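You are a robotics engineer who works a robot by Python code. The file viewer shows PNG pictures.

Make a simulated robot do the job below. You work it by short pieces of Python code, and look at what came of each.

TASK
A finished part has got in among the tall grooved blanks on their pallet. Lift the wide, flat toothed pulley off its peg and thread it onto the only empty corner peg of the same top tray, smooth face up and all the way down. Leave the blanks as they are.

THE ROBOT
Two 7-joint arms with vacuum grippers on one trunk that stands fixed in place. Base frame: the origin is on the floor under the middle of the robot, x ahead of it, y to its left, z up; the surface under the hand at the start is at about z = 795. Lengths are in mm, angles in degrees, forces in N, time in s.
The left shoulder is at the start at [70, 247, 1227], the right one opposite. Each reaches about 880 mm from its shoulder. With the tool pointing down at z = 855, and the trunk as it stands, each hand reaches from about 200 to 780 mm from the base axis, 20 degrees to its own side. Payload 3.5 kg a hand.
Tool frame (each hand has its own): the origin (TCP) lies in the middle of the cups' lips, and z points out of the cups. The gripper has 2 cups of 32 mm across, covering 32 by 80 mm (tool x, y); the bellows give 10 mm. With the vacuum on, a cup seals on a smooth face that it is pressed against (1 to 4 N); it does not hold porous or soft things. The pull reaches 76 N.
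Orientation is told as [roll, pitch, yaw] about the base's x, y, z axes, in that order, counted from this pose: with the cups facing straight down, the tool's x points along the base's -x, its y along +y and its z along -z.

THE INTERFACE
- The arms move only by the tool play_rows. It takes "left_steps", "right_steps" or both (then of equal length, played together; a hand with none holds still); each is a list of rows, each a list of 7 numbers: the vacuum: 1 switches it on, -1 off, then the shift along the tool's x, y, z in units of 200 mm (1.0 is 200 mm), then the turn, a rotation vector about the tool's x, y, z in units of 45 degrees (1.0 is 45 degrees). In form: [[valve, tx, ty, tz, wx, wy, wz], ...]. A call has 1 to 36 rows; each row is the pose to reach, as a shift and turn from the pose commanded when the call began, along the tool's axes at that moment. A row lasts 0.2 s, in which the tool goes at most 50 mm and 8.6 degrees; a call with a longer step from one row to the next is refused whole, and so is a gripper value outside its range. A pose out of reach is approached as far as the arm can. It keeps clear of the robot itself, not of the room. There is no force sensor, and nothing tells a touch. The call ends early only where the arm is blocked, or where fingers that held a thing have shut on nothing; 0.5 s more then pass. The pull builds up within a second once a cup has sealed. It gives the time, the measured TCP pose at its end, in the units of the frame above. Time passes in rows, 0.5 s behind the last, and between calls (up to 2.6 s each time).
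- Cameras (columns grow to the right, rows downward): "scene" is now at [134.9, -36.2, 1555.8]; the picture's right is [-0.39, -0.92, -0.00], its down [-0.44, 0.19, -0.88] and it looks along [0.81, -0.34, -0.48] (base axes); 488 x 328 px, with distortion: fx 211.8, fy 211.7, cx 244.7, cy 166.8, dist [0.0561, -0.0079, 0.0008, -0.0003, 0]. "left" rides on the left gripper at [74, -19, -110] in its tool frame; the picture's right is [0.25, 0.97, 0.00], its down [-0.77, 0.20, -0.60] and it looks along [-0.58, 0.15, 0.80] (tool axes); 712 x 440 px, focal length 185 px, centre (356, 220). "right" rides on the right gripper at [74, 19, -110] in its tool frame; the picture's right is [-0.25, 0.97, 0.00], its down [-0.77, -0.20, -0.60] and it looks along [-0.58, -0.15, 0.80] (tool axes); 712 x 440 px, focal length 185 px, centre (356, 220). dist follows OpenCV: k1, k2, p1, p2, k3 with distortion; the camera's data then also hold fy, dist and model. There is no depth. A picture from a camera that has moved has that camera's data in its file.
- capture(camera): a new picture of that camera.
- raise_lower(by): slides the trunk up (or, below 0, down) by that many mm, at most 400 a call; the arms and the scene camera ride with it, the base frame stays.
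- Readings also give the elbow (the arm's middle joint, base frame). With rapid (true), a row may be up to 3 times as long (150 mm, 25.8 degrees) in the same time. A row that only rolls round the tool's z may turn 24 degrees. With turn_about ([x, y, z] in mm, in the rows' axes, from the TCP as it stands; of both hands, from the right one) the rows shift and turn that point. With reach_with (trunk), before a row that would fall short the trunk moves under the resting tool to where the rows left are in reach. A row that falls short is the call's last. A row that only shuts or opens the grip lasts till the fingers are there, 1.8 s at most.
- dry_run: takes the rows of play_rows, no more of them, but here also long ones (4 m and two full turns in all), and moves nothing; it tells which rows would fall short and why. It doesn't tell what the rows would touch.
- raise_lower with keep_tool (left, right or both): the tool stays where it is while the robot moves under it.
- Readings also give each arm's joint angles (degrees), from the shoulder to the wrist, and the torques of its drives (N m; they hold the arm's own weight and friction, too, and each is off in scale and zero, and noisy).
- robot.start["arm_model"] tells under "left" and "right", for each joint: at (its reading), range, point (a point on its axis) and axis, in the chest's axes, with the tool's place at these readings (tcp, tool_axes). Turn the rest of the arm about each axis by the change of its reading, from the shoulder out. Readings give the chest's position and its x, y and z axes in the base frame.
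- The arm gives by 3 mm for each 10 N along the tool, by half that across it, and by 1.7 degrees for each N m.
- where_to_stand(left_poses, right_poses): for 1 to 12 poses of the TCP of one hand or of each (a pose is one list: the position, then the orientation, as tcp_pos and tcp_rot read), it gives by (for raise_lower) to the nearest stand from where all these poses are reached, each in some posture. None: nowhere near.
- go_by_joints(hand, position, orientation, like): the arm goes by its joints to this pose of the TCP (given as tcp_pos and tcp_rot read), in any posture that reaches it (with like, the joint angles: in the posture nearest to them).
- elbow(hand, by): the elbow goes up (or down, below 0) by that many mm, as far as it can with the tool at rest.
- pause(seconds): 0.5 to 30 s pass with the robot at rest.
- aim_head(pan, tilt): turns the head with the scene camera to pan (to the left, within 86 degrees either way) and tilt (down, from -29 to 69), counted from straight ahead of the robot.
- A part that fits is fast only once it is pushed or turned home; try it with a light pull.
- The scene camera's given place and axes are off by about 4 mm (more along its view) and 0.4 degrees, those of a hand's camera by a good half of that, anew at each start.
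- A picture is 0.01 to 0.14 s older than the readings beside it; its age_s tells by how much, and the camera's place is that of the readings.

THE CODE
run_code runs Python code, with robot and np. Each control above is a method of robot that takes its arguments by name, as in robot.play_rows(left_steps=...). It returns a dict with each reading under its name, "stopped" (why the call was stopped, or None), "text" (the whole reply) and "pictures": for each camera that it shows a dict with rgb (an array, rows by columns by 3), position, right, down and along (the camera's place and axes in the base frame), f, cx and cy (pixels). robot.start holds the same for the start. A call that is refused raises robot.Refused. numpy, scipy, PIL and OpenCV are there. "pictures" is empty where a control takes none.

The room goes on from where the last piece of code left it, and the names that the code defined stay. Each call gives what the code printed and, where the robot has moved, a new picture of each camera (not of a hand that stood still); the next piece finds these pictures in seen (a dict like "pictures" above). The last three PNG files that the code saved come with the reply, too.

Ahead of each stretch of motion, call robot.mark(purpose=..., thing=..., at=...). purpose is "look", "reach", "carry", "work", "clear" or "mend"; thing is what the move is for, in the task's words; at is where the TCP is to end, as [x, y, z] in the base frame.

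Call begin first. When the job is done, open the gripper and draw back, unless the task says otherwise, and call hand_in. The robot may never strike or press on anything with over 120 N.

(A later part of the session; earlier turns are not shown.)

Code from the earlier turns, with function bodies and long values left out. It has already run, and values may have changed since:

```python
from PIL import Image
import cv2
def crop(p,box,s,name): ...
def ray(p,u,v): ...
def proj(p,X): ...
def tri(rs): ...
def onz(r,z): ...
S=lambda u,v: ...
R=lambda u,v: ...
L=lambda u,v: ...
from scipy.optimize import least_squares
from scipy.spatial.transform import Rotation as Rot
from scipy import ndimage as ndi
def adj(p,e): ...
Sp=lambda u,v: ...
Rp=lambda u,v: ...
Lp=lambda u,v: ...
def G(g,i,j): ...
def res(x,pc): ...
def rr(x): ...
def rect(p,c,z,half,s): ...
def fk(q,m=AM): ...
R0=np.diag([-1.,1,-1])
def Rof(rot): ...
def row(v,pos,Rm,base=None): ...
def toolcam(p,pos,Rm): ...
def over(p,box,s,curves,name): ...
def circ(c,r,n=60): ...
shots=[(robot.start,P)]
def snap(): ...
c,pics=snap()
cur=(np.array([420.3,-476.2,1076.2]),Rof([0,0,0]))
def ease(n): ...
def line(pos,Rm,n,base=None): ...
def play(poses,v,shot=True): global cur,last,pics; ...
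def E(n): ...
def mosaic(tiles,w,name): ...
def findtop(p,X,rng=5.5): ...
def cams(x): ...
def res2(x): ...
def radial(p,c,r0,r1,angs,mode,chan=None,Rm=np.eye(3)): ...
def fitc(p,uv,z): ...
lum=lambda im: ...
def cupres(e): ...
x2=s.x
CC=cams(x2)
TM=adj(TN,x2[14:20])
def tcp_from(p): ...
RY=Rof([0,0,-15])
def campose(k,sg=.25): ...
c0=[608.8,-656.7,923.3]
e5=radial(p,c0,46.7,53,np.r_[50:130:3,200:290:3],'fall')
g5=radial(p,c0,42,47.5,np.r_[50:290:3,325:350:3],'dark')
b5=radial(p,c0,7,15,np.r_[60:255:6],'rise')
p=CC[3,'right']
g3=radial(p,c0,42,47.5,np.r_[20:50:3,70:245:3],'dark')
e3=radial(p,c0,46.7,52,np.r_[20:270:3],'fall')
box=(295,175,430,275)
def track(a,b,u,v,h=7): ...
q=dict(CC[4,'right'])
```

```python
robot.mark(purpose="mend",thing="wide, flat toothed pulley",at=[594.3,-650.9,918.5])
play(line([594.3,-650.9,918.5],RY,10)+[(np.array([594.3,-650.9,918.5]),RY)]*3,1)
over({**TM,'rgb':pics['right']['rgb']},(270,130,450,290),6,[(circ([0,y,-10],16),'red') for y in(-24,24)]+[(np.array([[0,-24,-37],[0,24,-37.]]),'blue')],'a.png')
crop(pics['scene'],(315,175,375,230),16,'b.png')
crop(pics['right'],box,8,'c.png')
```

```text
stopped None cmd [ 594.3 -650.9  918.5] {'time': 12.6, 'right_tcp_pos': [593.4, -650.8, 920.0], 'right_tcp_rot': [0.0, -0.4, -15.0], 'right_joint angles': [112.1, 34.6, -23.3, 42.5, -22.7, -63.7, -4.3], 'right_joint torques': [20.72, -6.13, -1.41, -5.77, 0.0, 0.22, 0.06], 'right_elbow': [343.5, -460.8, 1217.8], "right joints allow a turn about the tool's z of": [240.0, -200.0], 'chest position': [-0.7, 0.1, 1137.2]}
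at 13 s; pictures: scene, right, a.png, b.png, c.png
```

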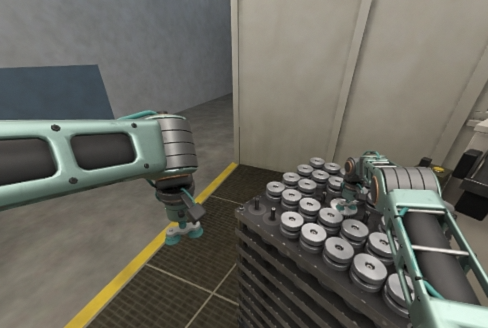

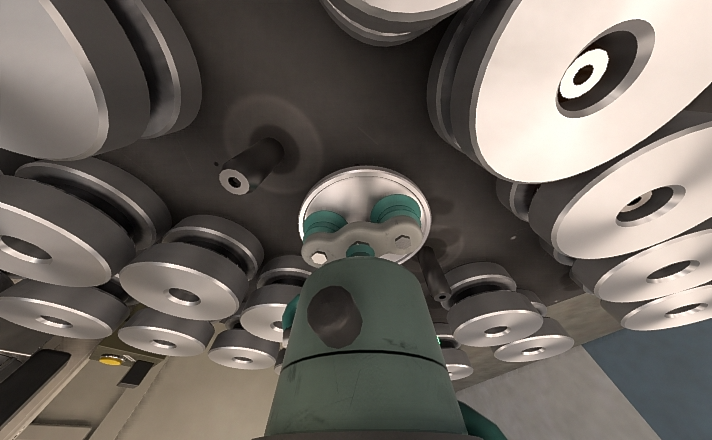

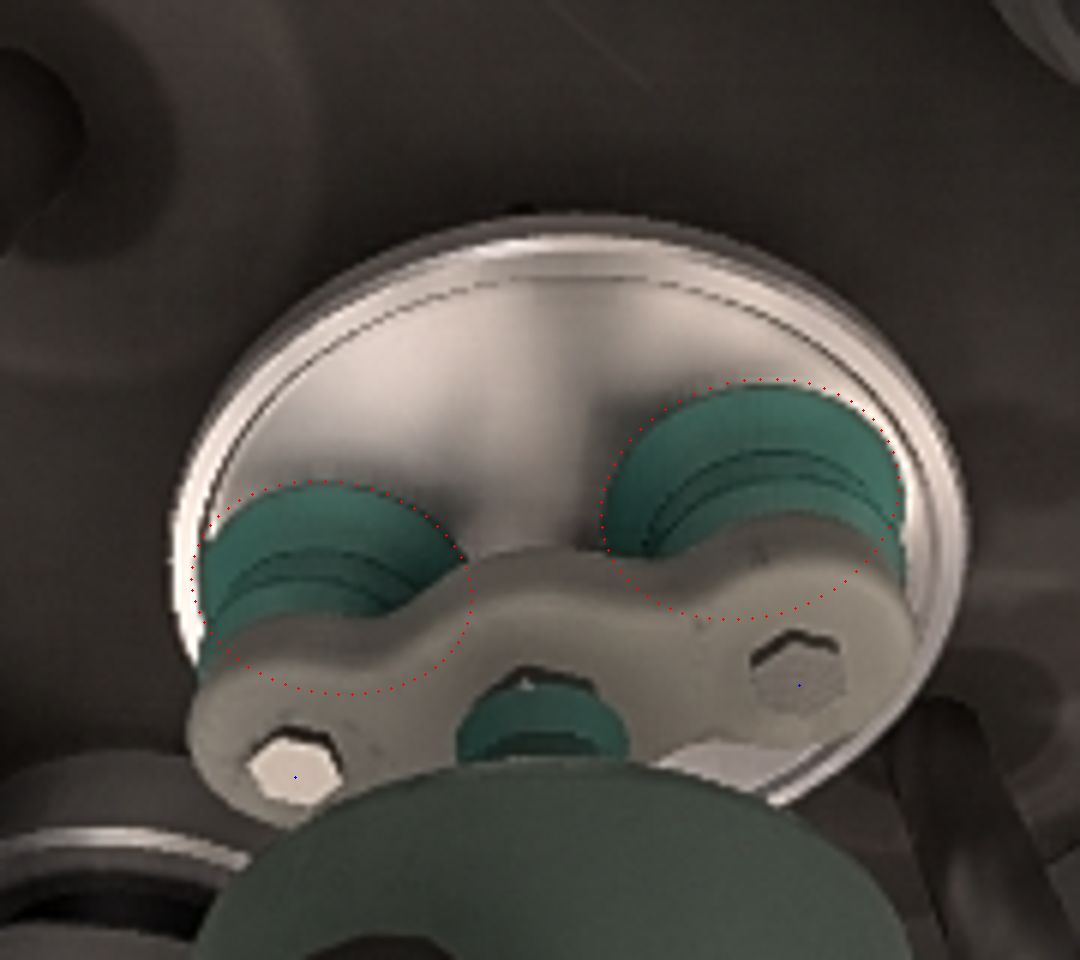

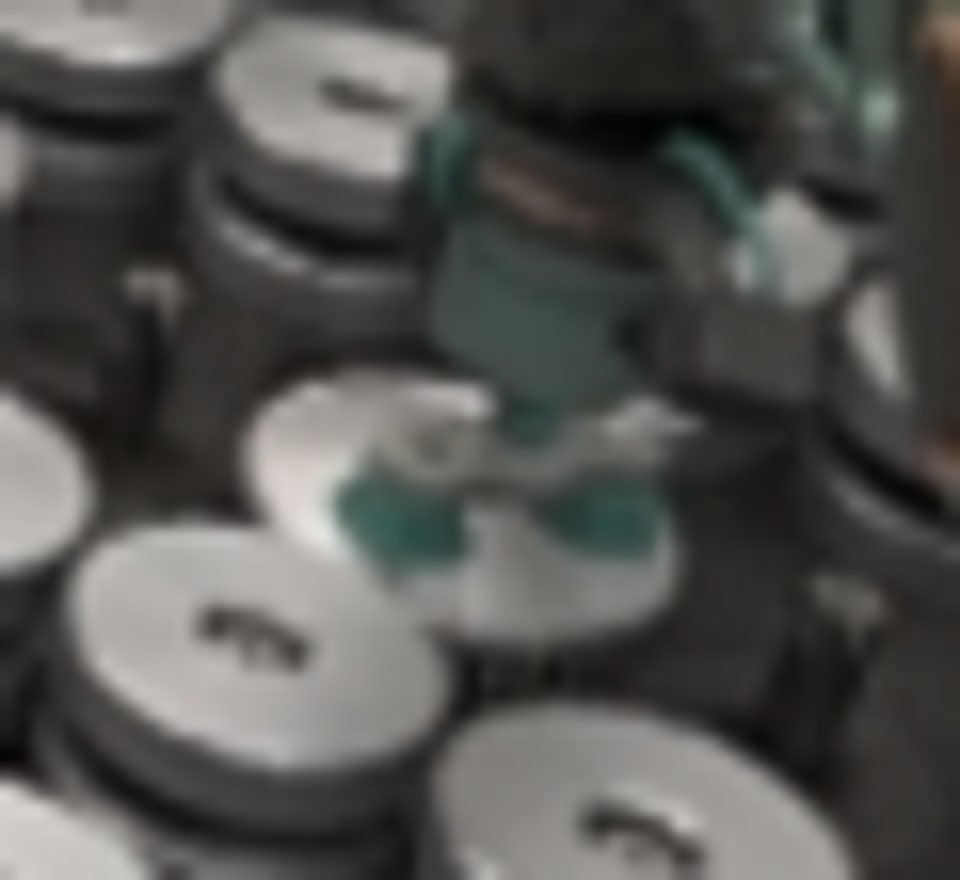

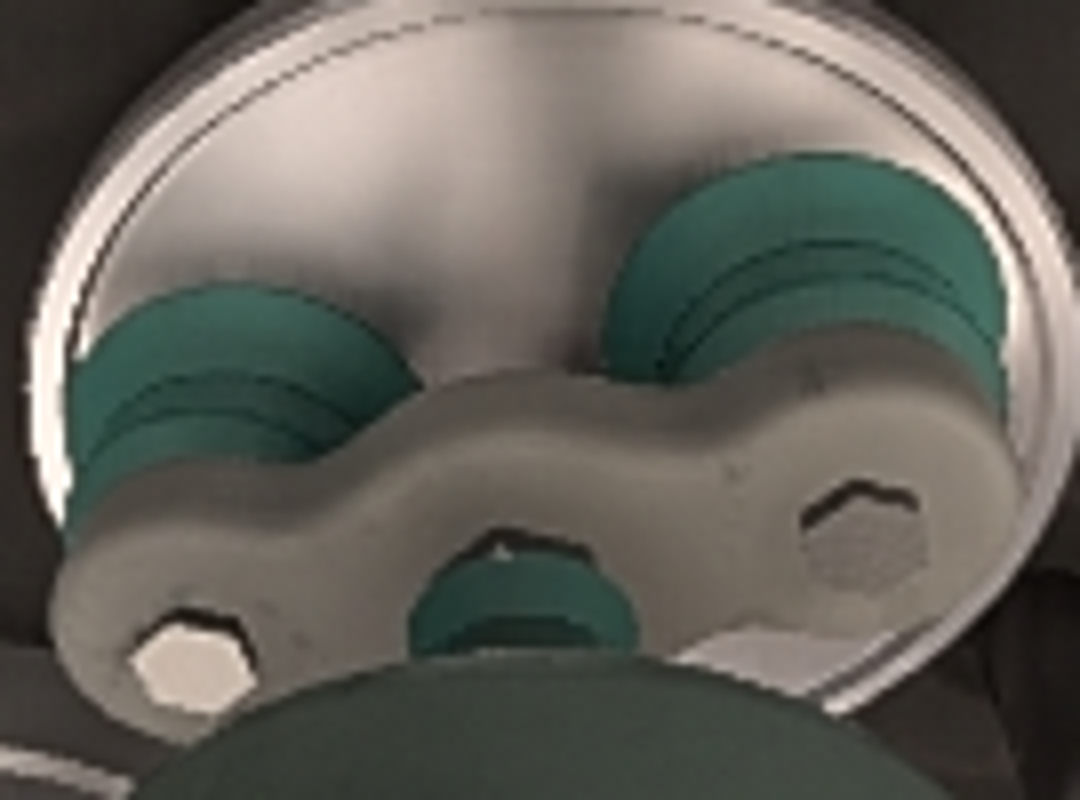

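```python
robot.mark(purpose="carry",thing="wide, flat toothed pulley",at=[594.3,-650.9,940])
play(line([594.3,-650.9,940],RY,6),1)
over({**TM,'rgb':pics['right']['rgb']},(270,130,450,290),6,[(circ([0,y,0],16),'red') for y in(-24,24)]+[(circ([-15,0,5],48.55,120),'blue')],'a.png')
crop(pics['scene'],(315,175,375,230),16,'b.png')
```

```text
stopped None cmd [ 594.3 -650.9  940. ] {'time': 14.0, 'right_tcp_pos': [594.5, -652.2, 940.8], 'right_tcp_rot': [0.0, -0.3, -15.0], 'right_joint angles': [114.1, 34.4, -23.9, 42.2, -22.6, -65.8, -4.4], 'right_joint torques': [23.18, -7.42, -0.79, -7.13, -0.01, -0.15, 0.07], 'right_elbow': [343.5, -459.6, 1227.5], "right joints allow a turn about the tool's z of": [240.0, -200.0], 'chest position': [-0.4, 0.4, 1138.3]}
at 14 s; pictures: scene, right, a.png, b.png
```

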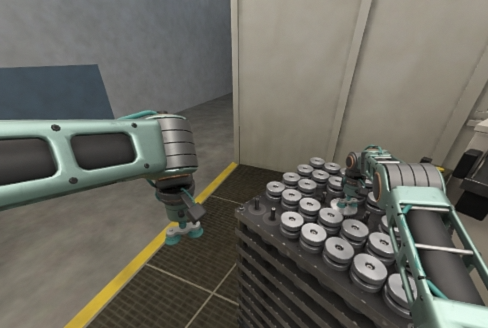

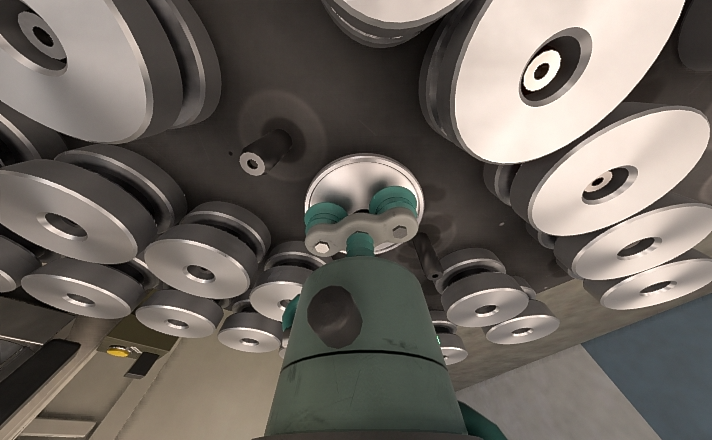

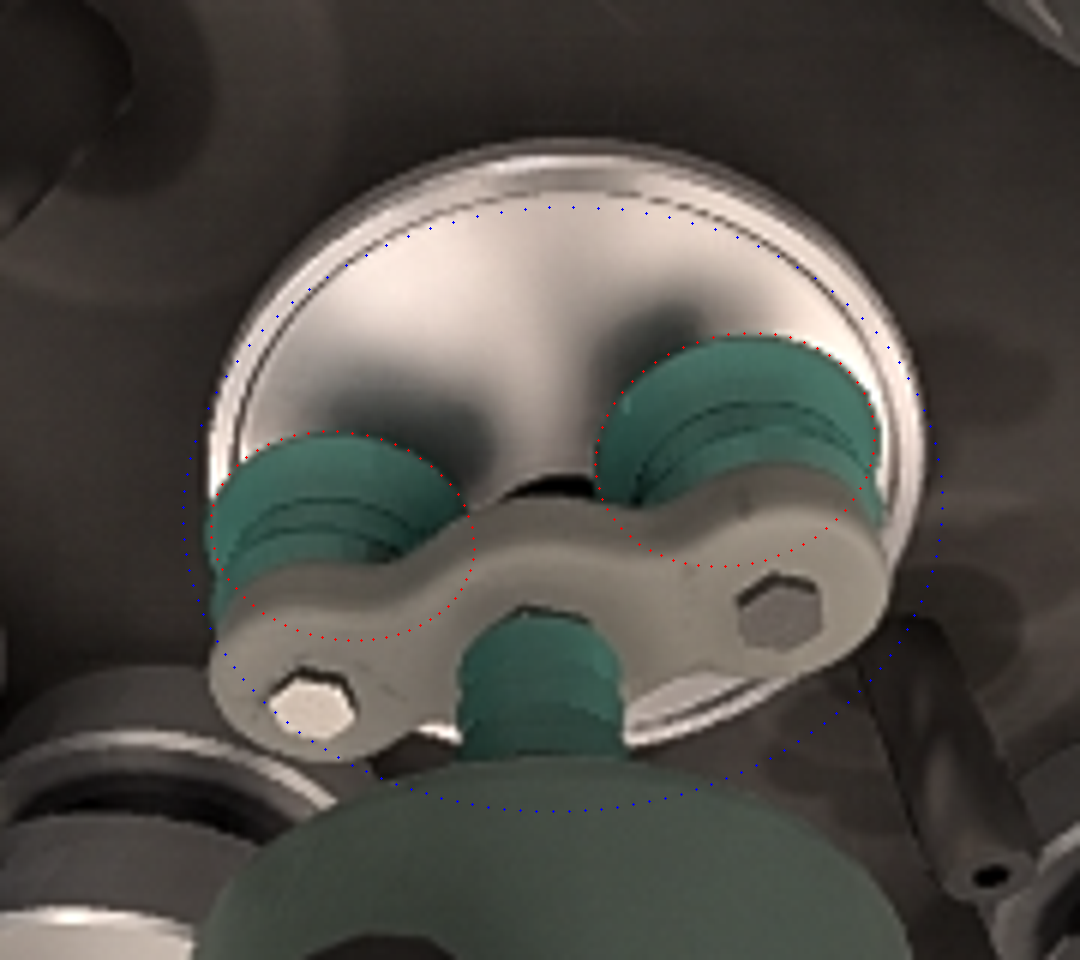

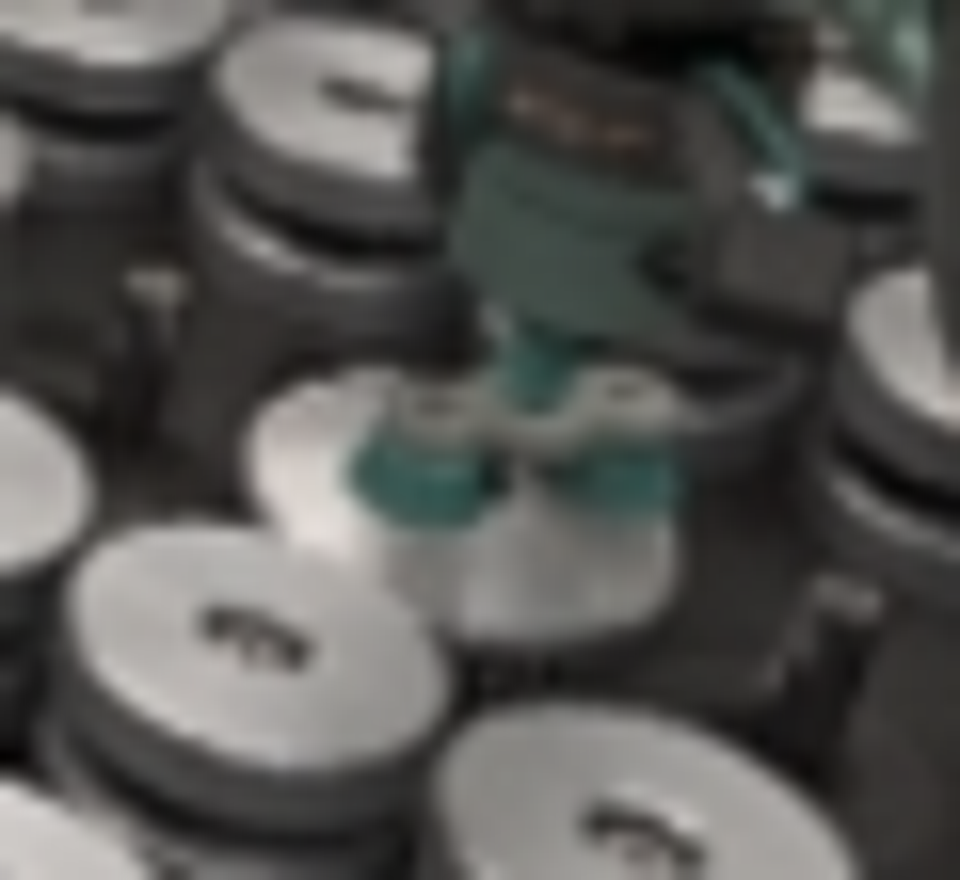

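```python
for k in(6,7):CC[k,'right']=campose(k)
p=CC[7,'right'];g7=radial(p,c0,42,47.5,np.r_[70:245:3],'dark');print(fitc(p,g7,922.3))
# rigid fit of the cup plate: edge patches in the free picture (7) against pressed ones
F=[]
def addf(u,v,z,nrm=None):
    uv=np.array([295+u/8-.5,175+v/8-.5]);F.append((uv,onz(ray(TM,*uv),z),nrm))
addf(216,585,-27);addf(840,430,-26);addf(510,455,-27)
for u,v,z in[(245,220,0),(805,88,0),(250,306,-8),(810,178,-8),(250,345,-12),(810,212,-12),(230,388,-18),(840,260,-18),(550,300,-18)]:addf(u,v,z,1)
def prof(im,u,v0):
    vv=np.arange(-3,3.01,.1)+v0;ch=im.astype(np.float32);f=(ch[...,1]-ch[...,0])/(ch.mean(2)+20)
    return np.mean([ndi.map_coordinates(f,[vv,0*vv+u+du],order=3) for du in(-2,-1,0,1,2)],0),np.mean([ndi.map_coordinates(ch.mean(2),[vv,0*vv+u+du],order=3) for du in(-2,-1,0,1,2)],0),vv
def edge(im,u,v,z):
    g,l,vv=prof(im,u,v)
    if z==0:return vv[np.gradient(l).argmin()]
    if z==-18:return vv[np.gradient(g).argmin()]
    return vv[np.gradient(np.gradient(l))[10:-10].argmax()+10]
ref=shots[7][1]['right']['rgb']
for k,s0 in((5,0),(3,2.8),(4,2.8),(6,9.2)):
    im=shots[k][1]['right']['rgb'];M=[]
    for uv,X,nr in F[:-1]:
        w=proj(TM,X-[0,0,s0])[0]
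        if nr is None:
            sh=np.round(w-uv).astype(int);d,_=track(ref,np.roll(im,(-sh[1],-sh[0]),(0,1)),*uv,7);M.append((X,uv+d+sh,None))
        else: M.append((X,[w[0],uv[1]+edge(im,*w,round(X[2]))-edge(ref,*uv,round(X[2]))],1))
    def f(x):
        Rm=Rot.from_rotvec(np.radians([x[3],x[4],0])).as_matrix();r=[]
        for X,uv,nr in M:
            e=proj(TM,Rm@X+x[:3])[0]-uv;r+=list(e) if nr is None else [e[1]]
        return r
    s=least_squares(f,[0,0,-s0,0,0]);print(k,s.x,s.fun)
```

```text
6 [(2, 2), (4, 2)] [-1.26  0.85  1.07 -0.01 -0.02  0.01] [ 0.02  0.02 -0.13  0.03] (array([ 593.43, -652.78,  919.25]), array([ -0.09,  -0.19, -14.95]))
7 [(1, 2), (2, 2), (3, 1), (4, 1), (4, 2)] [-1.22 -0.36  0.14  0.   -0.05  0.02] [-0.04  0.01  0.08 -0.13 -0.04 -0.03 -0.04  0.1   0.02  0.05] (array([ 594.52, -653.84,  939.01]), array([ -0.1 ,  -0.08, -14.94]))
(array([ 608.48, -656.72,   45.07]), np.float64(0.06293547289590151), 57)
5 [ 1.05  0.34  0.09 -0.87  2.43] [ 0.07 -0.37  0.01  0.46 -0.08  0.33  2.31 -0.93 -0.84 -0.36 -0.56 -0.1
 -0.32  0.42]
3 [-0.59  0.29 -2.37 -1.06 -1.24] [ 0.36  0.23 -0.15  0.88 -0.18 -0.33  1.24 -0.47 -0.87 -0.25  0.12 -0.15
 -0.31 -0.07]
4 [-0.32  0.36 -2.6  -1.24 -0.89] [ 0.37  0.04 -0.09  0.85 -0.24 -0.27  1.08 -0.67 -0.15 -0.24  0.08 -0.19
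 -0.58  0.07]
6 [-0.62  0.17 -8.68 -0.66 -2.03] [ 0.33  0.35 -0.2   0.85 -0.11 -0.53  1.42 -0.87 -1.03 -0.04  0.18  0.15
 -0.4  -0.05]
at 14 s; pictures: none, as the robot has not moved
```

```python
PC=np.array([608.7,-656.8]);off=np.array([-.3,-2.2,-1.0])
def cone_pose(rho=28.3,az=105.8,tilt=11.,yaw=-15):
    u=np.array([np.cos(np.radians(az)),np.sin(np.radians(az)),0])
    Rm=Rot.from_rotvec(np.cross([0,0,1],u)*np.radians(tilt)).as_matrix()@Rof([0,0,yaw])
    A=np.r_[PC,929-(rho-11.3)*6.7/33.7]+rho*u
    return A-24*Rm[:,1]-off,Rm
pc0,RG=cone_pose();print(pc0,Rot.from_matrix(RG@R0).as_euler('xyz',degrees=True))
pp=pc0+9.5*RG[:,2]
robot.mark(purpose="mend",thing="wide, flat toothed pulley",at=[float(a) for a in pp])
a=line(pc0-6*RG[:,2],RG,4);b=line(pp,RG,4,a[-1])
play(a+b+[b[-1]]*3,1)
over({**TM,'rgb':pics['right']['rgb']},(270,130,450,290),6,[(circ([0,y,-10],16),'red') for y in(-24,24)]+[(np.array([[0,-24,-37],[0,24,-37.]]),'blue')],'a.png')
crop(pics['scene'],(315,175,375,230),16,'b.png')
CC[8,'right']=campose(8)
```

```text
[ 594.98 -650.19  930.55] [ -9.48  -5.61 -14.53]
stopped None cmd [ 595.47 -651.93  921.23] {'time': 16.3, 'right_tcp_pos': [596.1, -650.9, 929.7], 'right_tcp_rot': [-8.8, -6.7, -14.3], 'right_joint angles': [117.0, 26.1, -34.0, 56.2, -20.7, -47.8, -4.6], 'right_joint torques': [-5.83, 4.71, -0.32, 6.74, 0.46, -0.3, 0.07], 'right_elbow': [363.2, -418.9, 1258.0], "right joints allow a turn about the tool's z of": [260.0, -220.0], 'chest position': [-2.2, 1.8, 1137.1]}
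8 [(2, 2), (3, 1), (4, 2)] [-1.75 -0.07  0.54  0.   -0.02  0.01] [-0.04 -0.06 -0.02  0.03  0.02 -0.01] (array([ 596.29, -652.83,  929.16]), array([ -8.76,  -6.57, -14.28]))
at 16 s; pictures: scene, right, a.png, b.png
```

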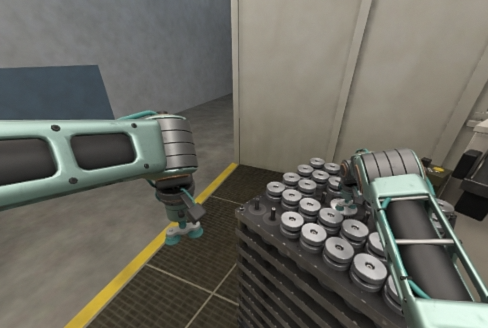

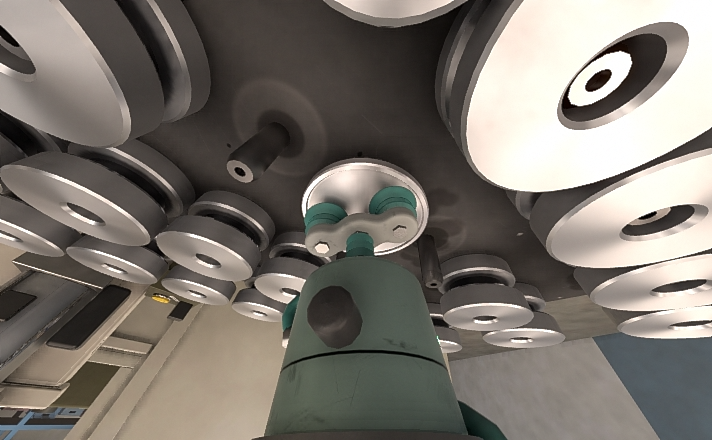

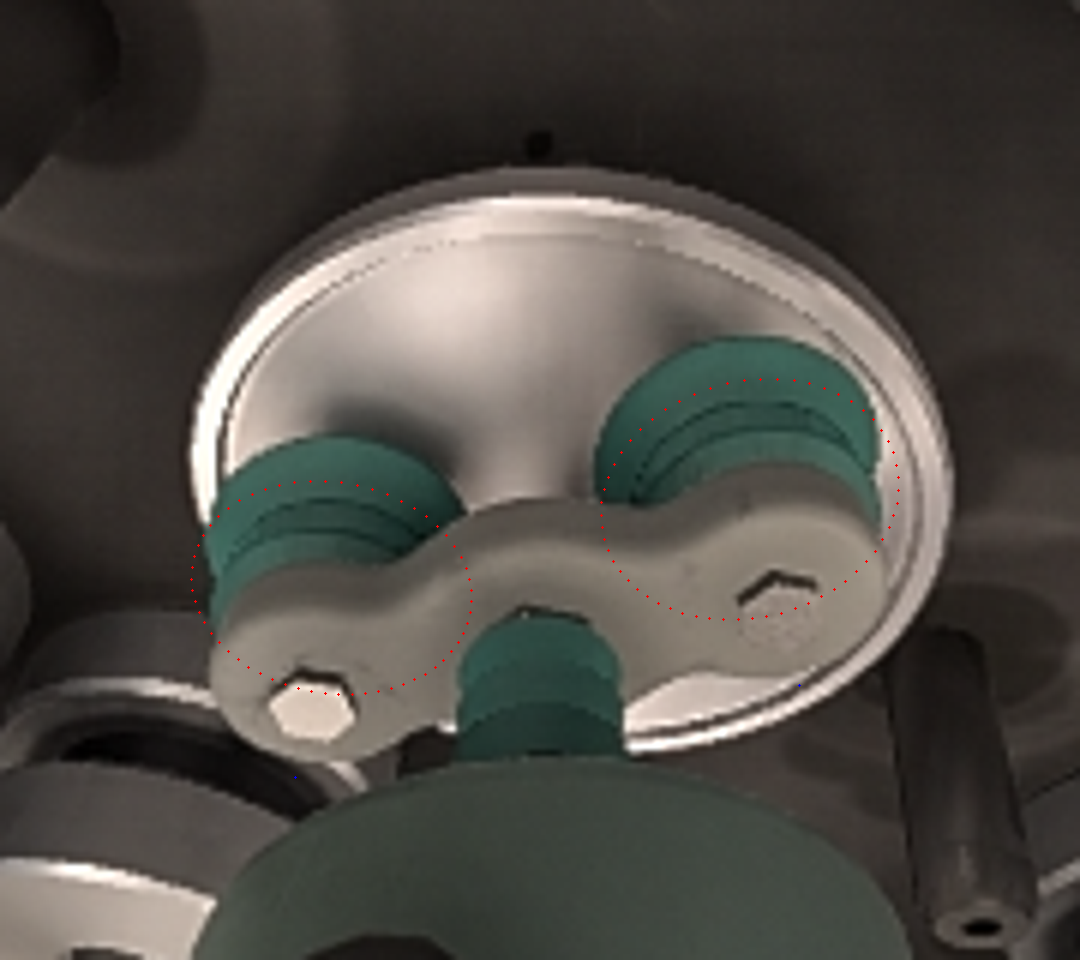

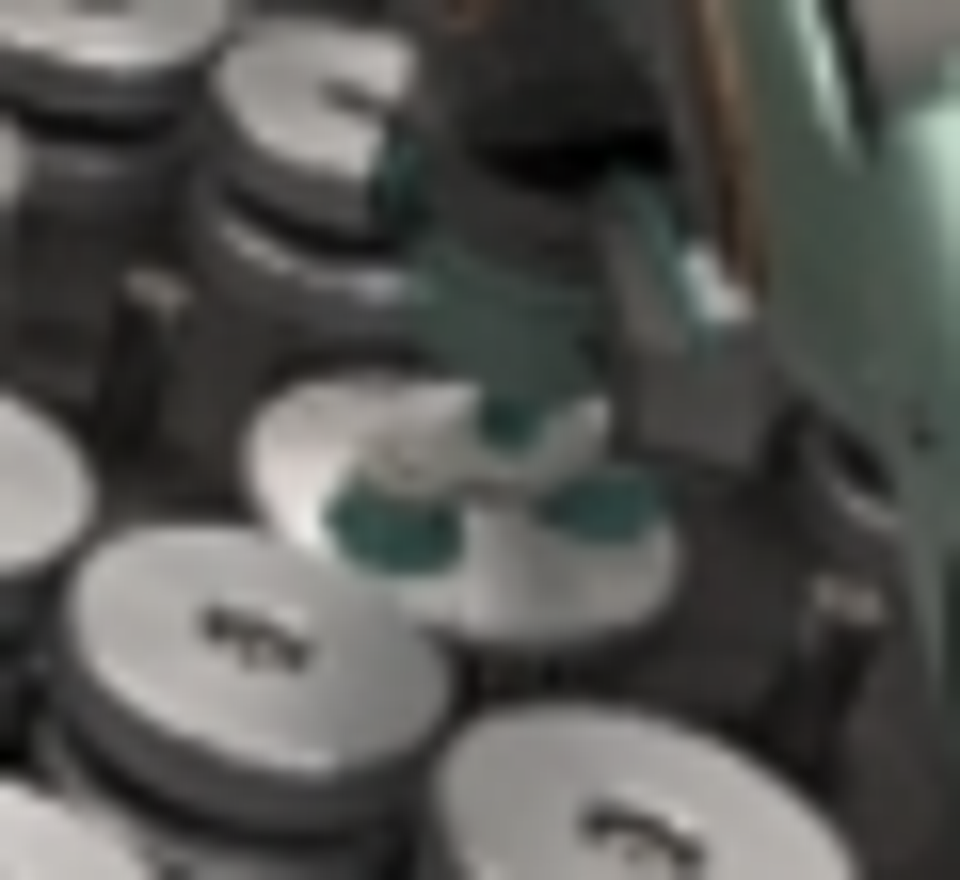

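```python
tgt=pc0+[0,0,16]
robot.mark(purpose="carry",thing="wide, flat toothed pulley",at=[float(a) for a in tgt])
poses=[(pc0+6*RG[:,2],RG),(pc0+1.5*RG[:,2],RG)]+[(pc0+[0,0,h],RG) for h in(3,7.5,11.5,14.5,16)]
play(poses,1)
over({**TM,'rgb':pics['right']['rgb']},(270,130,450,290),6,[(circ([0,y,0],16),'red') for y in(-24,24)],'a.png')
crop(pics['scene'],(315,175,375,230),16,'b.png')
CC[9,'right']=campose(9)
```

```text
stopped None cmd [ 594.98 -650.19  946.55] {'time': 18.3, 'right_tcp_pos': [594.3, -651.6, 945.4], 'right_tcp_rot': [-9.4, -5.6, -14.6], 'right_joint angles': [119.0, 25.1, -35.2, 57.3, -20.4, -49.6, -4.7], 'right_joint torques': [7.1, -0.23, -2.6, 0.32, 1.16, 0.45, 0.05], 'right_elbow': [359.7, -413.6, 1268.8], "right joints allow a turn about the tool's z of": [260.0, -230.0], 'chest position': [0.6, -0.3, 1138.3]}
9 [(1, 2), (2, 2), (3, 1), (4, 1), (4, 2)] [-1.25  0.25  0.16 -0.01  0.01 -0.03] [ 0.01  0.15 -0.01  0.02  0.12 -0.57 -0.26  0.17 -0.06  0.06] (array([ 594.08, -653.09,  944.1 ]), array([ -9.31,  -5.53, -14.62]))
at 18 s; pictures: scene, right, a.png, b.png
```

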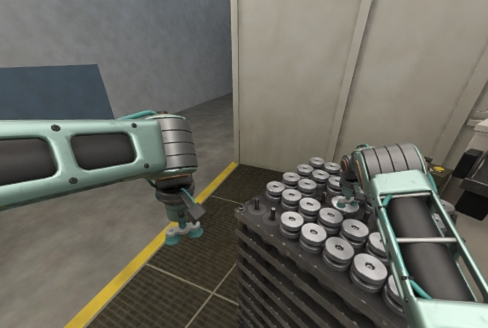

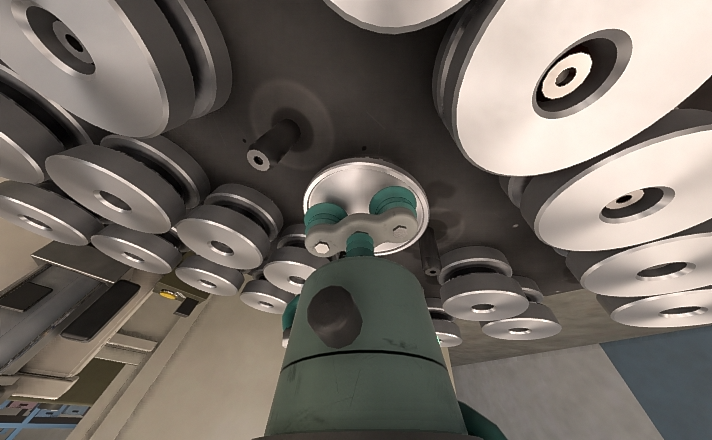

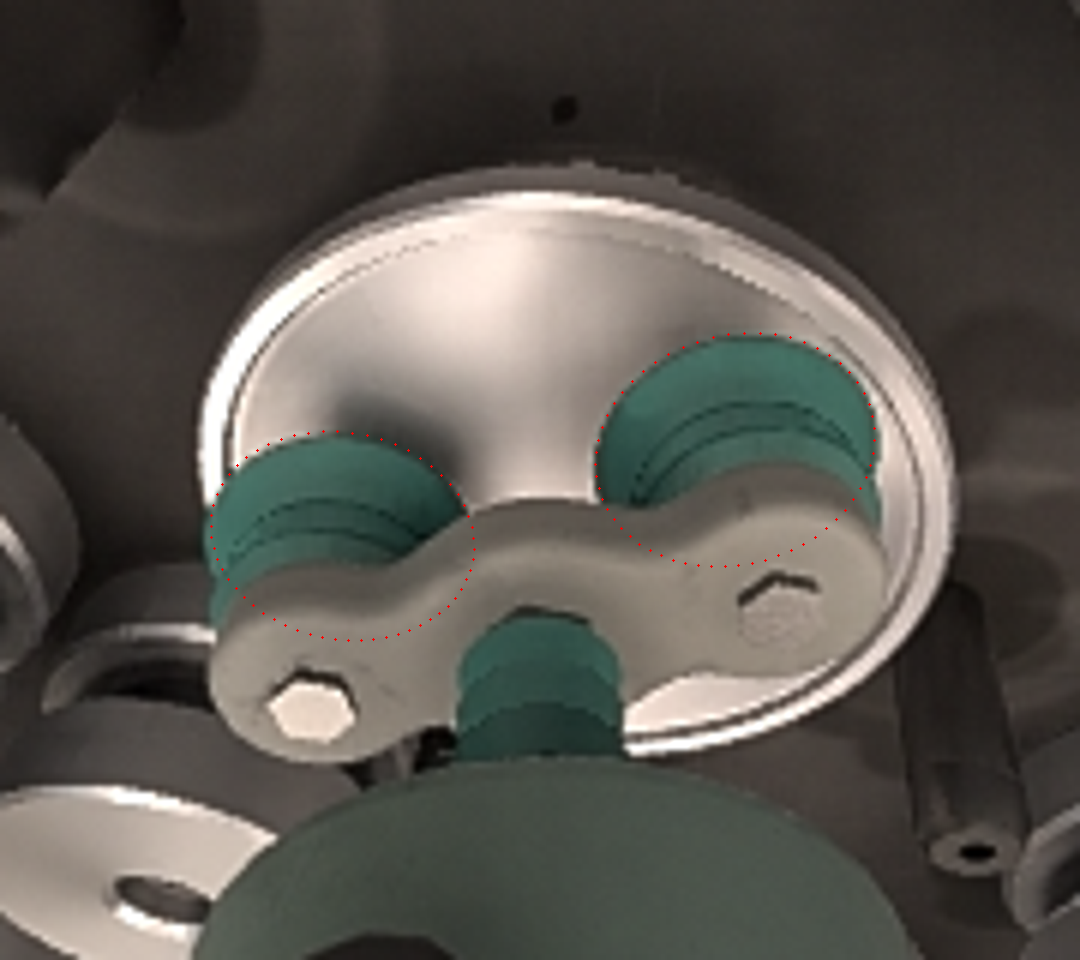

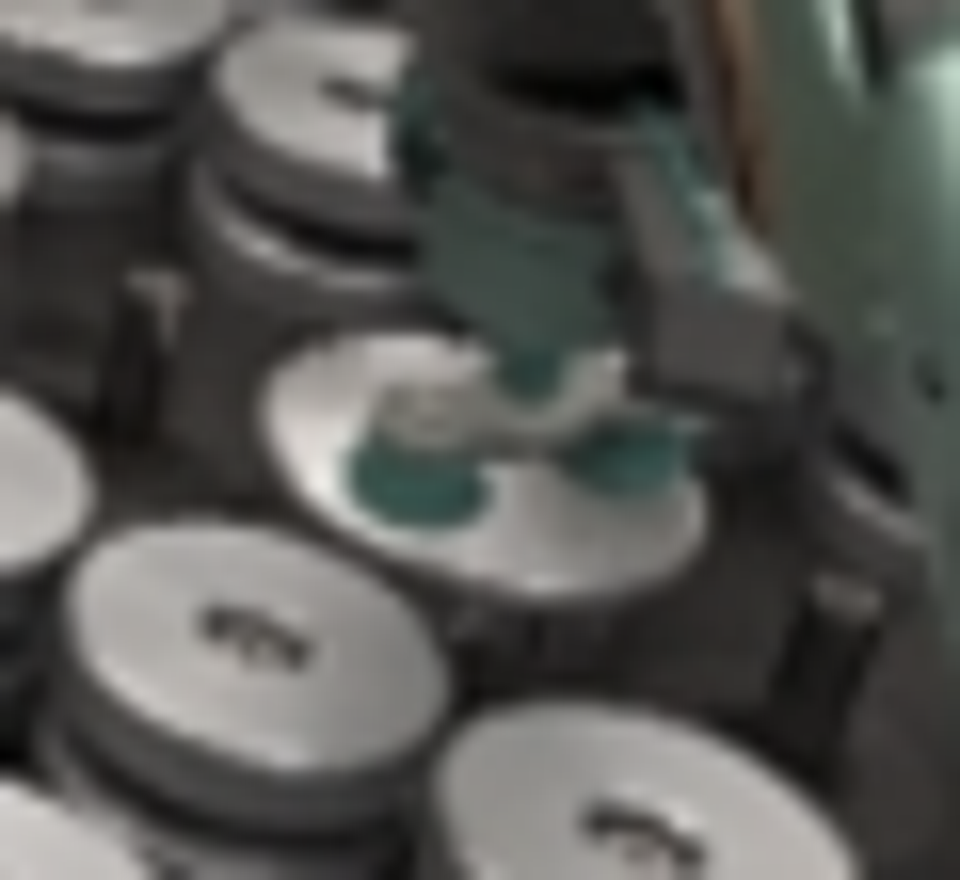

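```python
def tiltR(x): return Rot.from_rotvec(np.radians([x[3],x[4],0])).as_matrix()
def pulley_pose(p,x,ga=np.r_[-15:0:3,20:130:3,190:235:3],ea=np.r_[-15:95:3,225:250:3],show=None):
    x=np.array(x,float)
    for w in(3.2,2.2,1.8):
        Rm=tiltR(x)
        g=radial(p,x[:3],45-w,45+min(w,2.4),ga,'dark',Rm=Rm);e=radial(p,x[:3]+.8*Rm[:,2],48.5-min(w,2),48.5+w,ea,'fall',Rm=Rm)
        def f(x):
            Rm=tiltR(x);n=Rm[:,2];r=[]
            for pts,rad,dz in((g,45.05,0),(e,48.45,.8)):
                c=x[:3]+dz*n
                for u,v in pts[:,:2]:
                    o,d=ray(p,u,v);X=o+d*((c-o)@n)/(d@n);r.append(np.linalg.norm(X-c)-rad)
            return np.array(r)
        s=least_squares(f,x,loss='cauchy',f_scale=.3);x=s.x
    Rm=tiltR(x)
    if show: over(p,(290,145,440,275),7,[(circ([0,0,0],45.05,90)@Rm.T+x[:3],'red'),(circ([0,0,.8],48.45,90)@Rm.T+x[:3],'blue')],show)
    print('pulley',x,'res',np.median(abs(s.fun)),len(s.fun),'bottom',x[:3]-26.4*Rm[:,2]);return x
pulley_pose(CC[8,'right'],[608.7,-656.8,922.3,0,0],show='a.png')
x9=pulley_pose(CC[9,'right'],[608,-657,935.5,2,0],show='b.png')
```

```text
pulley [ 609.19 -657.13  922.37    0.1     0.37] res 0.05849566315431787 103 bottom [ 609.02 -657.09  895.97]
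pulley [ 607.03 -657.36  936.64    1.2     0.33] res 0.09938119269312651 102 bottom [ 606.88 -656.8   910.24]
at 18 s; pictures: a.png, b.png
```

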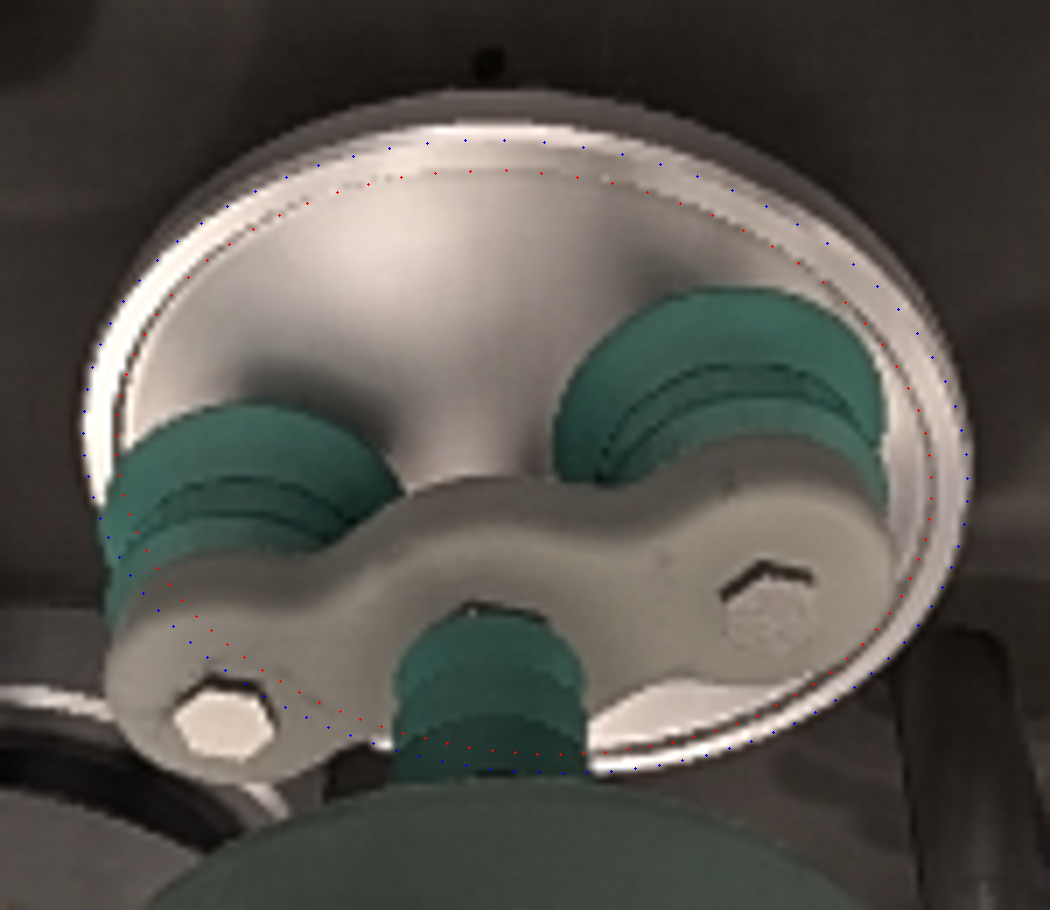

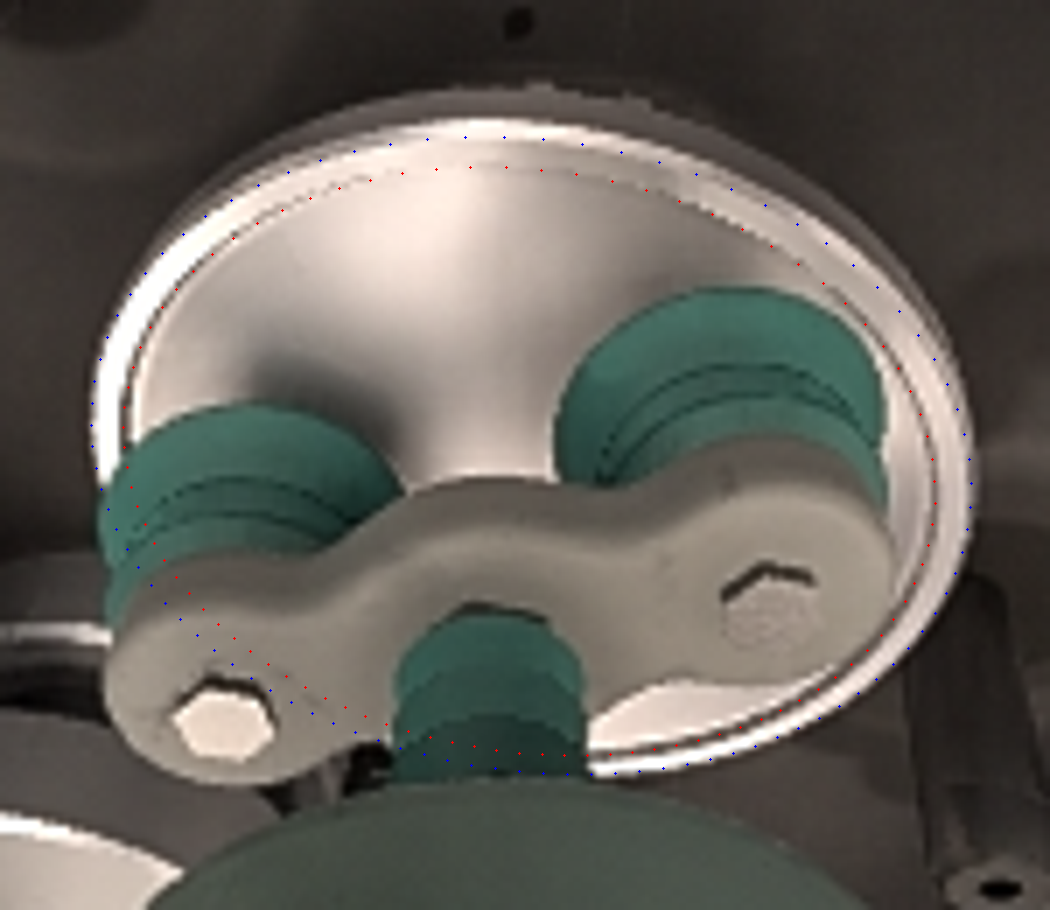

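```python
T6=G(x2,6,0)
for u,v in((878,680),(815,655),(850,628)):
    X=onz(ray(CC[1,'left'],130+u/9-.5,155+v/9-.5),897);print('corner stud',X,np.linalg.norm(X[:2]-T6))
RP=Rot.from_rotvec(np.radians([-1.2,-.3,0])).as_matrix()@RG
p0=cur[0].copy();p1=np.array([740.1,-336.9,993.])
sm=lambda t,a,b:(1-np.cos(np.pi*np.clip((t-a)/(b-a),0,1)))/2
poses=[]
for k in range(1,29):
    s_=sm(k,6.5,26);p=p0+(p1-p0)*s_;p[0]+=1.2*sm(k,0,2)*(1-s_)
    p[2]=p0[2]+(1012-p0[2])*sm(k,0,9)+(p1[2]-1012)*sm(k,21,28)
    poses.append((p,Rot.from_rotvec(np.radians([-1.2,-.3,0])*s_).as_matrix()@RG))
robot.mark(purpose="carry",thing="wide, flat toothed pulley",at=[float(a) for a in p1])
play(poses,1)
CC[10,'right']=campose(10)
x10=pulley_pose(CC[10,'right'],[752.2,-344.2,983,0,0],show='a.png')
crop(pics['left'],(110,160,270,320),6,'b.png')
crop(pics['scene'],(225,150,305,230),12,'c.png')
```

```text
corner stud [ 772.23 -283.92  897.  ] 63.54198208578965
corner stud [ 767.25 -298.32  897.  ] 48.305311321518055
corner stud [ 755.33 -288.04  897.  ] 56.27219672640283
stopped None cmd [ 740.1 -336.9  993. ] {'time': 24.9, 'right_tcp_pos': [741.5, -336.9, 992.9], 'right_tcp_rot': [-10.6, -6.3, -14.4], 'right_joint angles': [114.5, -0.6, -16.0, 44.5, -7.9, -66.0, 16.7], 'right_joint torques': [7.47, 4.2, -3.72, 1.88, 1.07, 0.08, 0.07], 'right_elbow': [405.9, -252.1, 1257.6], "right joints allow a turn about the tool's z of": [210.0, -230.0], 'chest position': [0.8, 0.1, 1138.3]}
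10 [(3, 2), (4, 0), (4, 2), (5, 0), (5, 1)] [-0.66 -0.12 -0.84  0.04  0.03 -0.05] [ 0.02  0.07 -0.23  0.02  0.15  0.05  0.01  0.01  0.09 -0.27] (array([ 741.49, -337.31,  992.42]), array([-10.65,  -6.27, -14.41]))
pulley [ 754.45 -341.99  983.8     0.06    0.01] res 0.13530068863455824 103 bottom [ 754.44 -341.97  957.4 ]
at 25 s; pictures: scene, right, a.png, b.png, c.png
```

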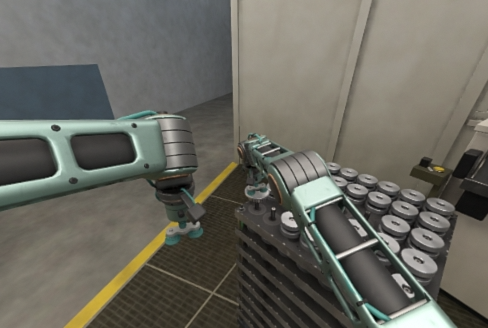

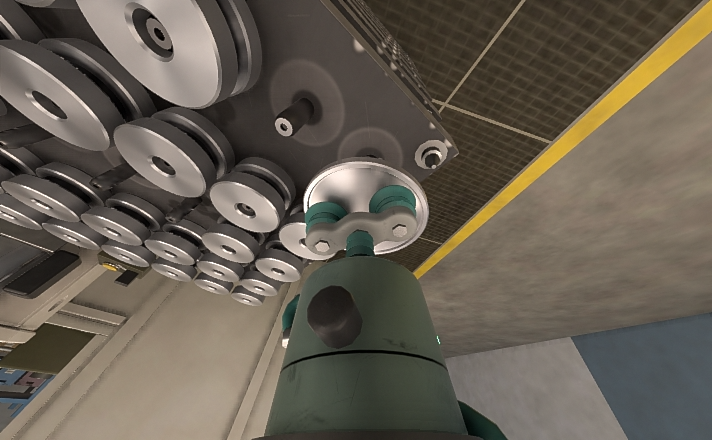

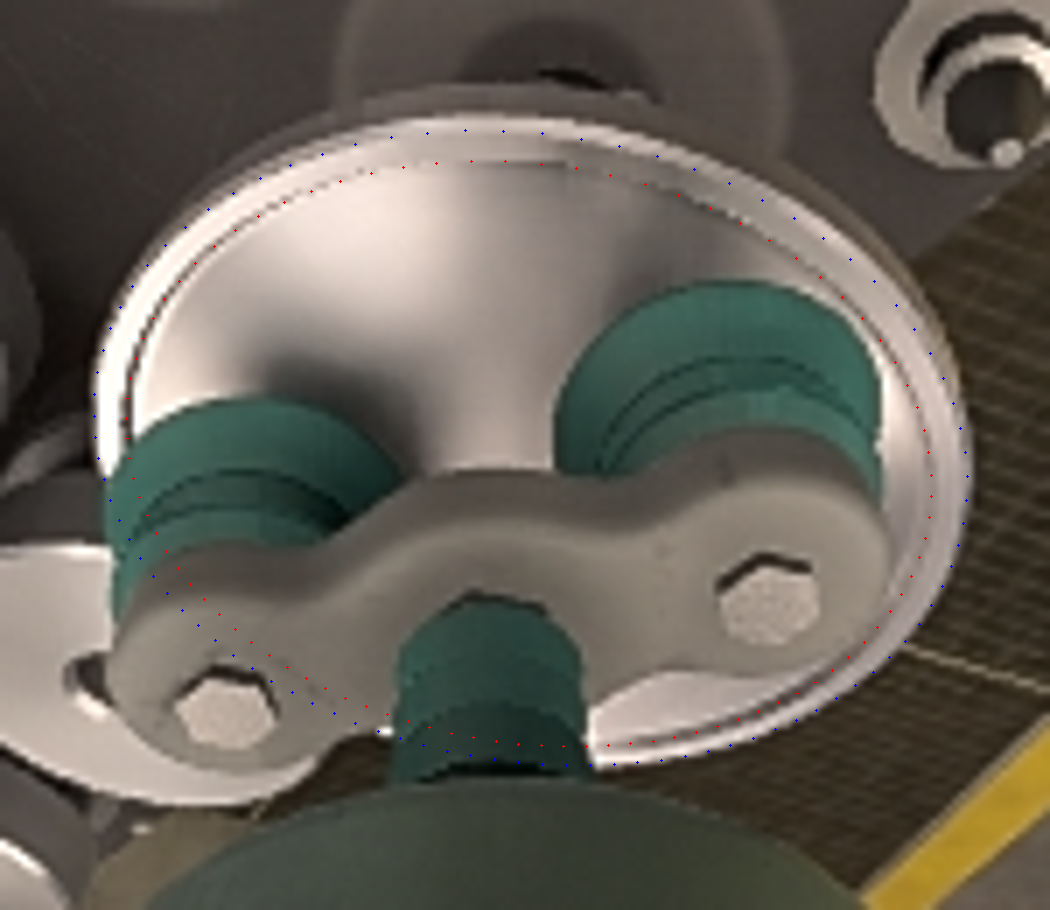

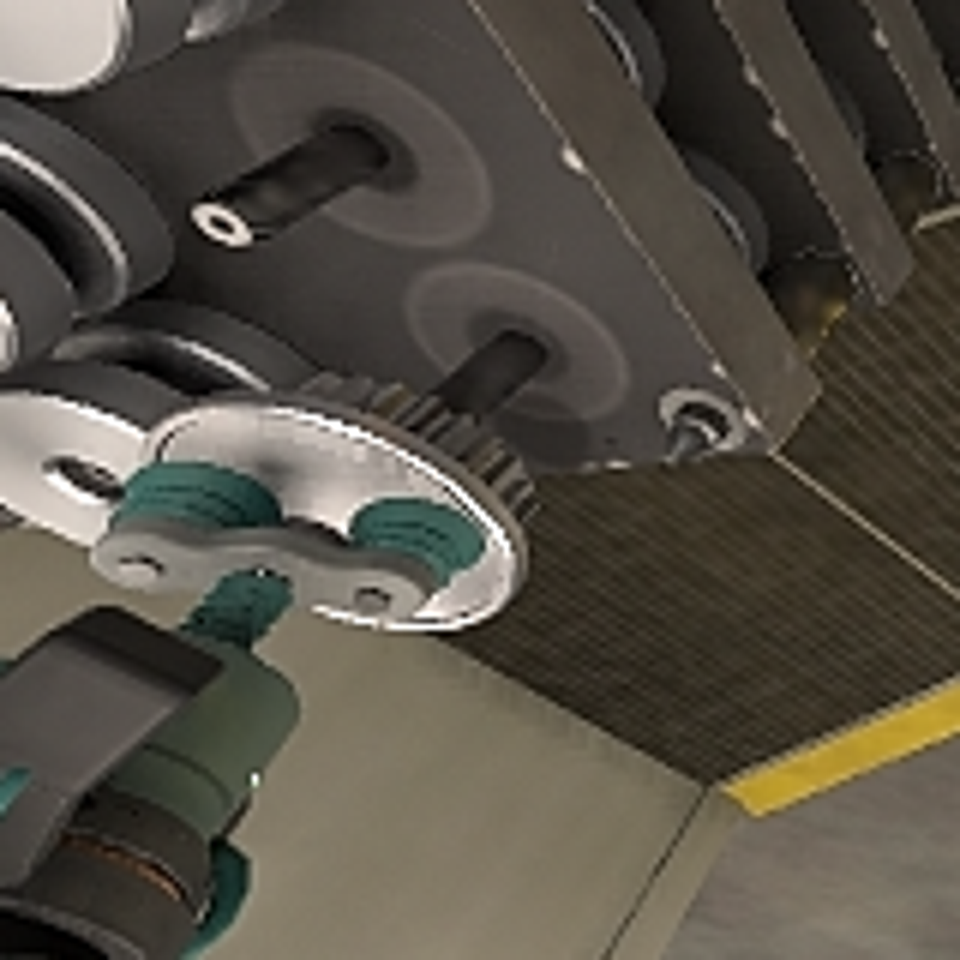

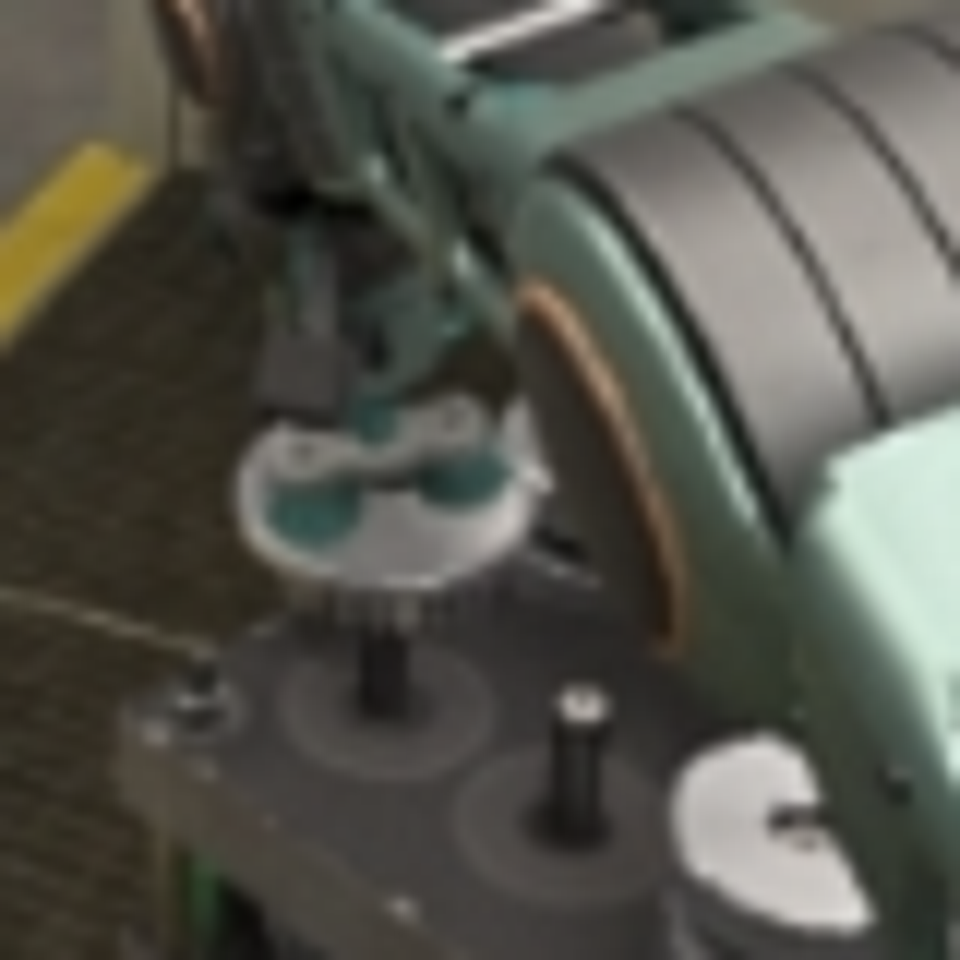

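```python
p=CC[10,'right']
for i,an in((5,np.r_[30:280:4]),(6,np.r_[75:215:4])):
    c=[*G(x2,i,0),x2[7]];print(i,c,fitc(p,radial(p,c,30,42,an,'fall'),x2[7]),fitc(p,radial(p,c,12,21,an[5:-5],'rise'),x2[7]))
pl=dict(CC[1,'left']);pl['rgb']=pics['left']['rgb']
print('left peg5',findtop(pl,np.r_[G(x2,5,0),x2[6]]),G(x2,5,0))
for i,an in((5,np.r_[0:280:4]),(6,np.r_[10:270:4])):
    c=[*G(x2,i,0),x2[7]];print(i,fitc(pl,radial(pl,c,30,42,an,'fall'),x2[7]))
e=radial(pl,x10[:3]+[0,0,.8],46,53,np.r_[-35:70:3],'fall');e_=radial(pl,x10[:3]+[0,0,.8],46,53,np.r_[190:215:3],'fall');print('left rim',fitc(pl,np.vstack([e,e_]),x10[2]+.8))
over(pl,(110,160,270,290),7,[(circ(x10[:3]+[0,0,.8],48.5),'red'),(circ([*T6,x2[7]],9,24),'cyan'),(circ([*T6,x2[6]],7,24),'cyan'),(circ(x10[:3]-[0,0,26.4],38),'yellow')],'a.png')
over(p,(250,50,470,200),5,[(circ([*G(x2,i,0),x2[7]],r_,30),'cyan') for i in(5,6) for r_ in (9,36)]+[(circ([*G(x2,5,0),x2[6]],7,24),'red')],'b.png')
```

```text
5 [np.float64(675.0750916599449), np.float64(-375.094073068659), np.float64(895.896484754451)] (array([ 676.78, -372.98,   36.36]), np.float64(0.3333925216730407), 63) (array([ 677.46, -374.36,   16.3 ]), np.float64(0.44297199421015954), 53)
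6 [np.float64(752.2443589024783), np.float64(-344.2325558236581), np.float64(895.896484754451)] (array([ 751.06, -344.42,   36.41]), np.float64(0.1894178818157215), 35) (array([ 751.59, -344.79,   17.09]), np.float64(0.11693202906968736), 25)
left peg5 (array([ 675.58, -376.79,  944.6 ]), np.float32(0.94408625)) [ 675.08 -375.09]
5 (array([ 675.66, -374.26,   36.62]), np.float64(0.25237092982868603), 70)
6 (array([ 750.3 , -345.58,   36.79]), np.float64(0.18896405469554622), 65)
left rim (array([ 754.88, -343.93,   49.28]), np.float64(0.31108721916999116), 44)
at 25 s; pictures: a.png, b.png
```

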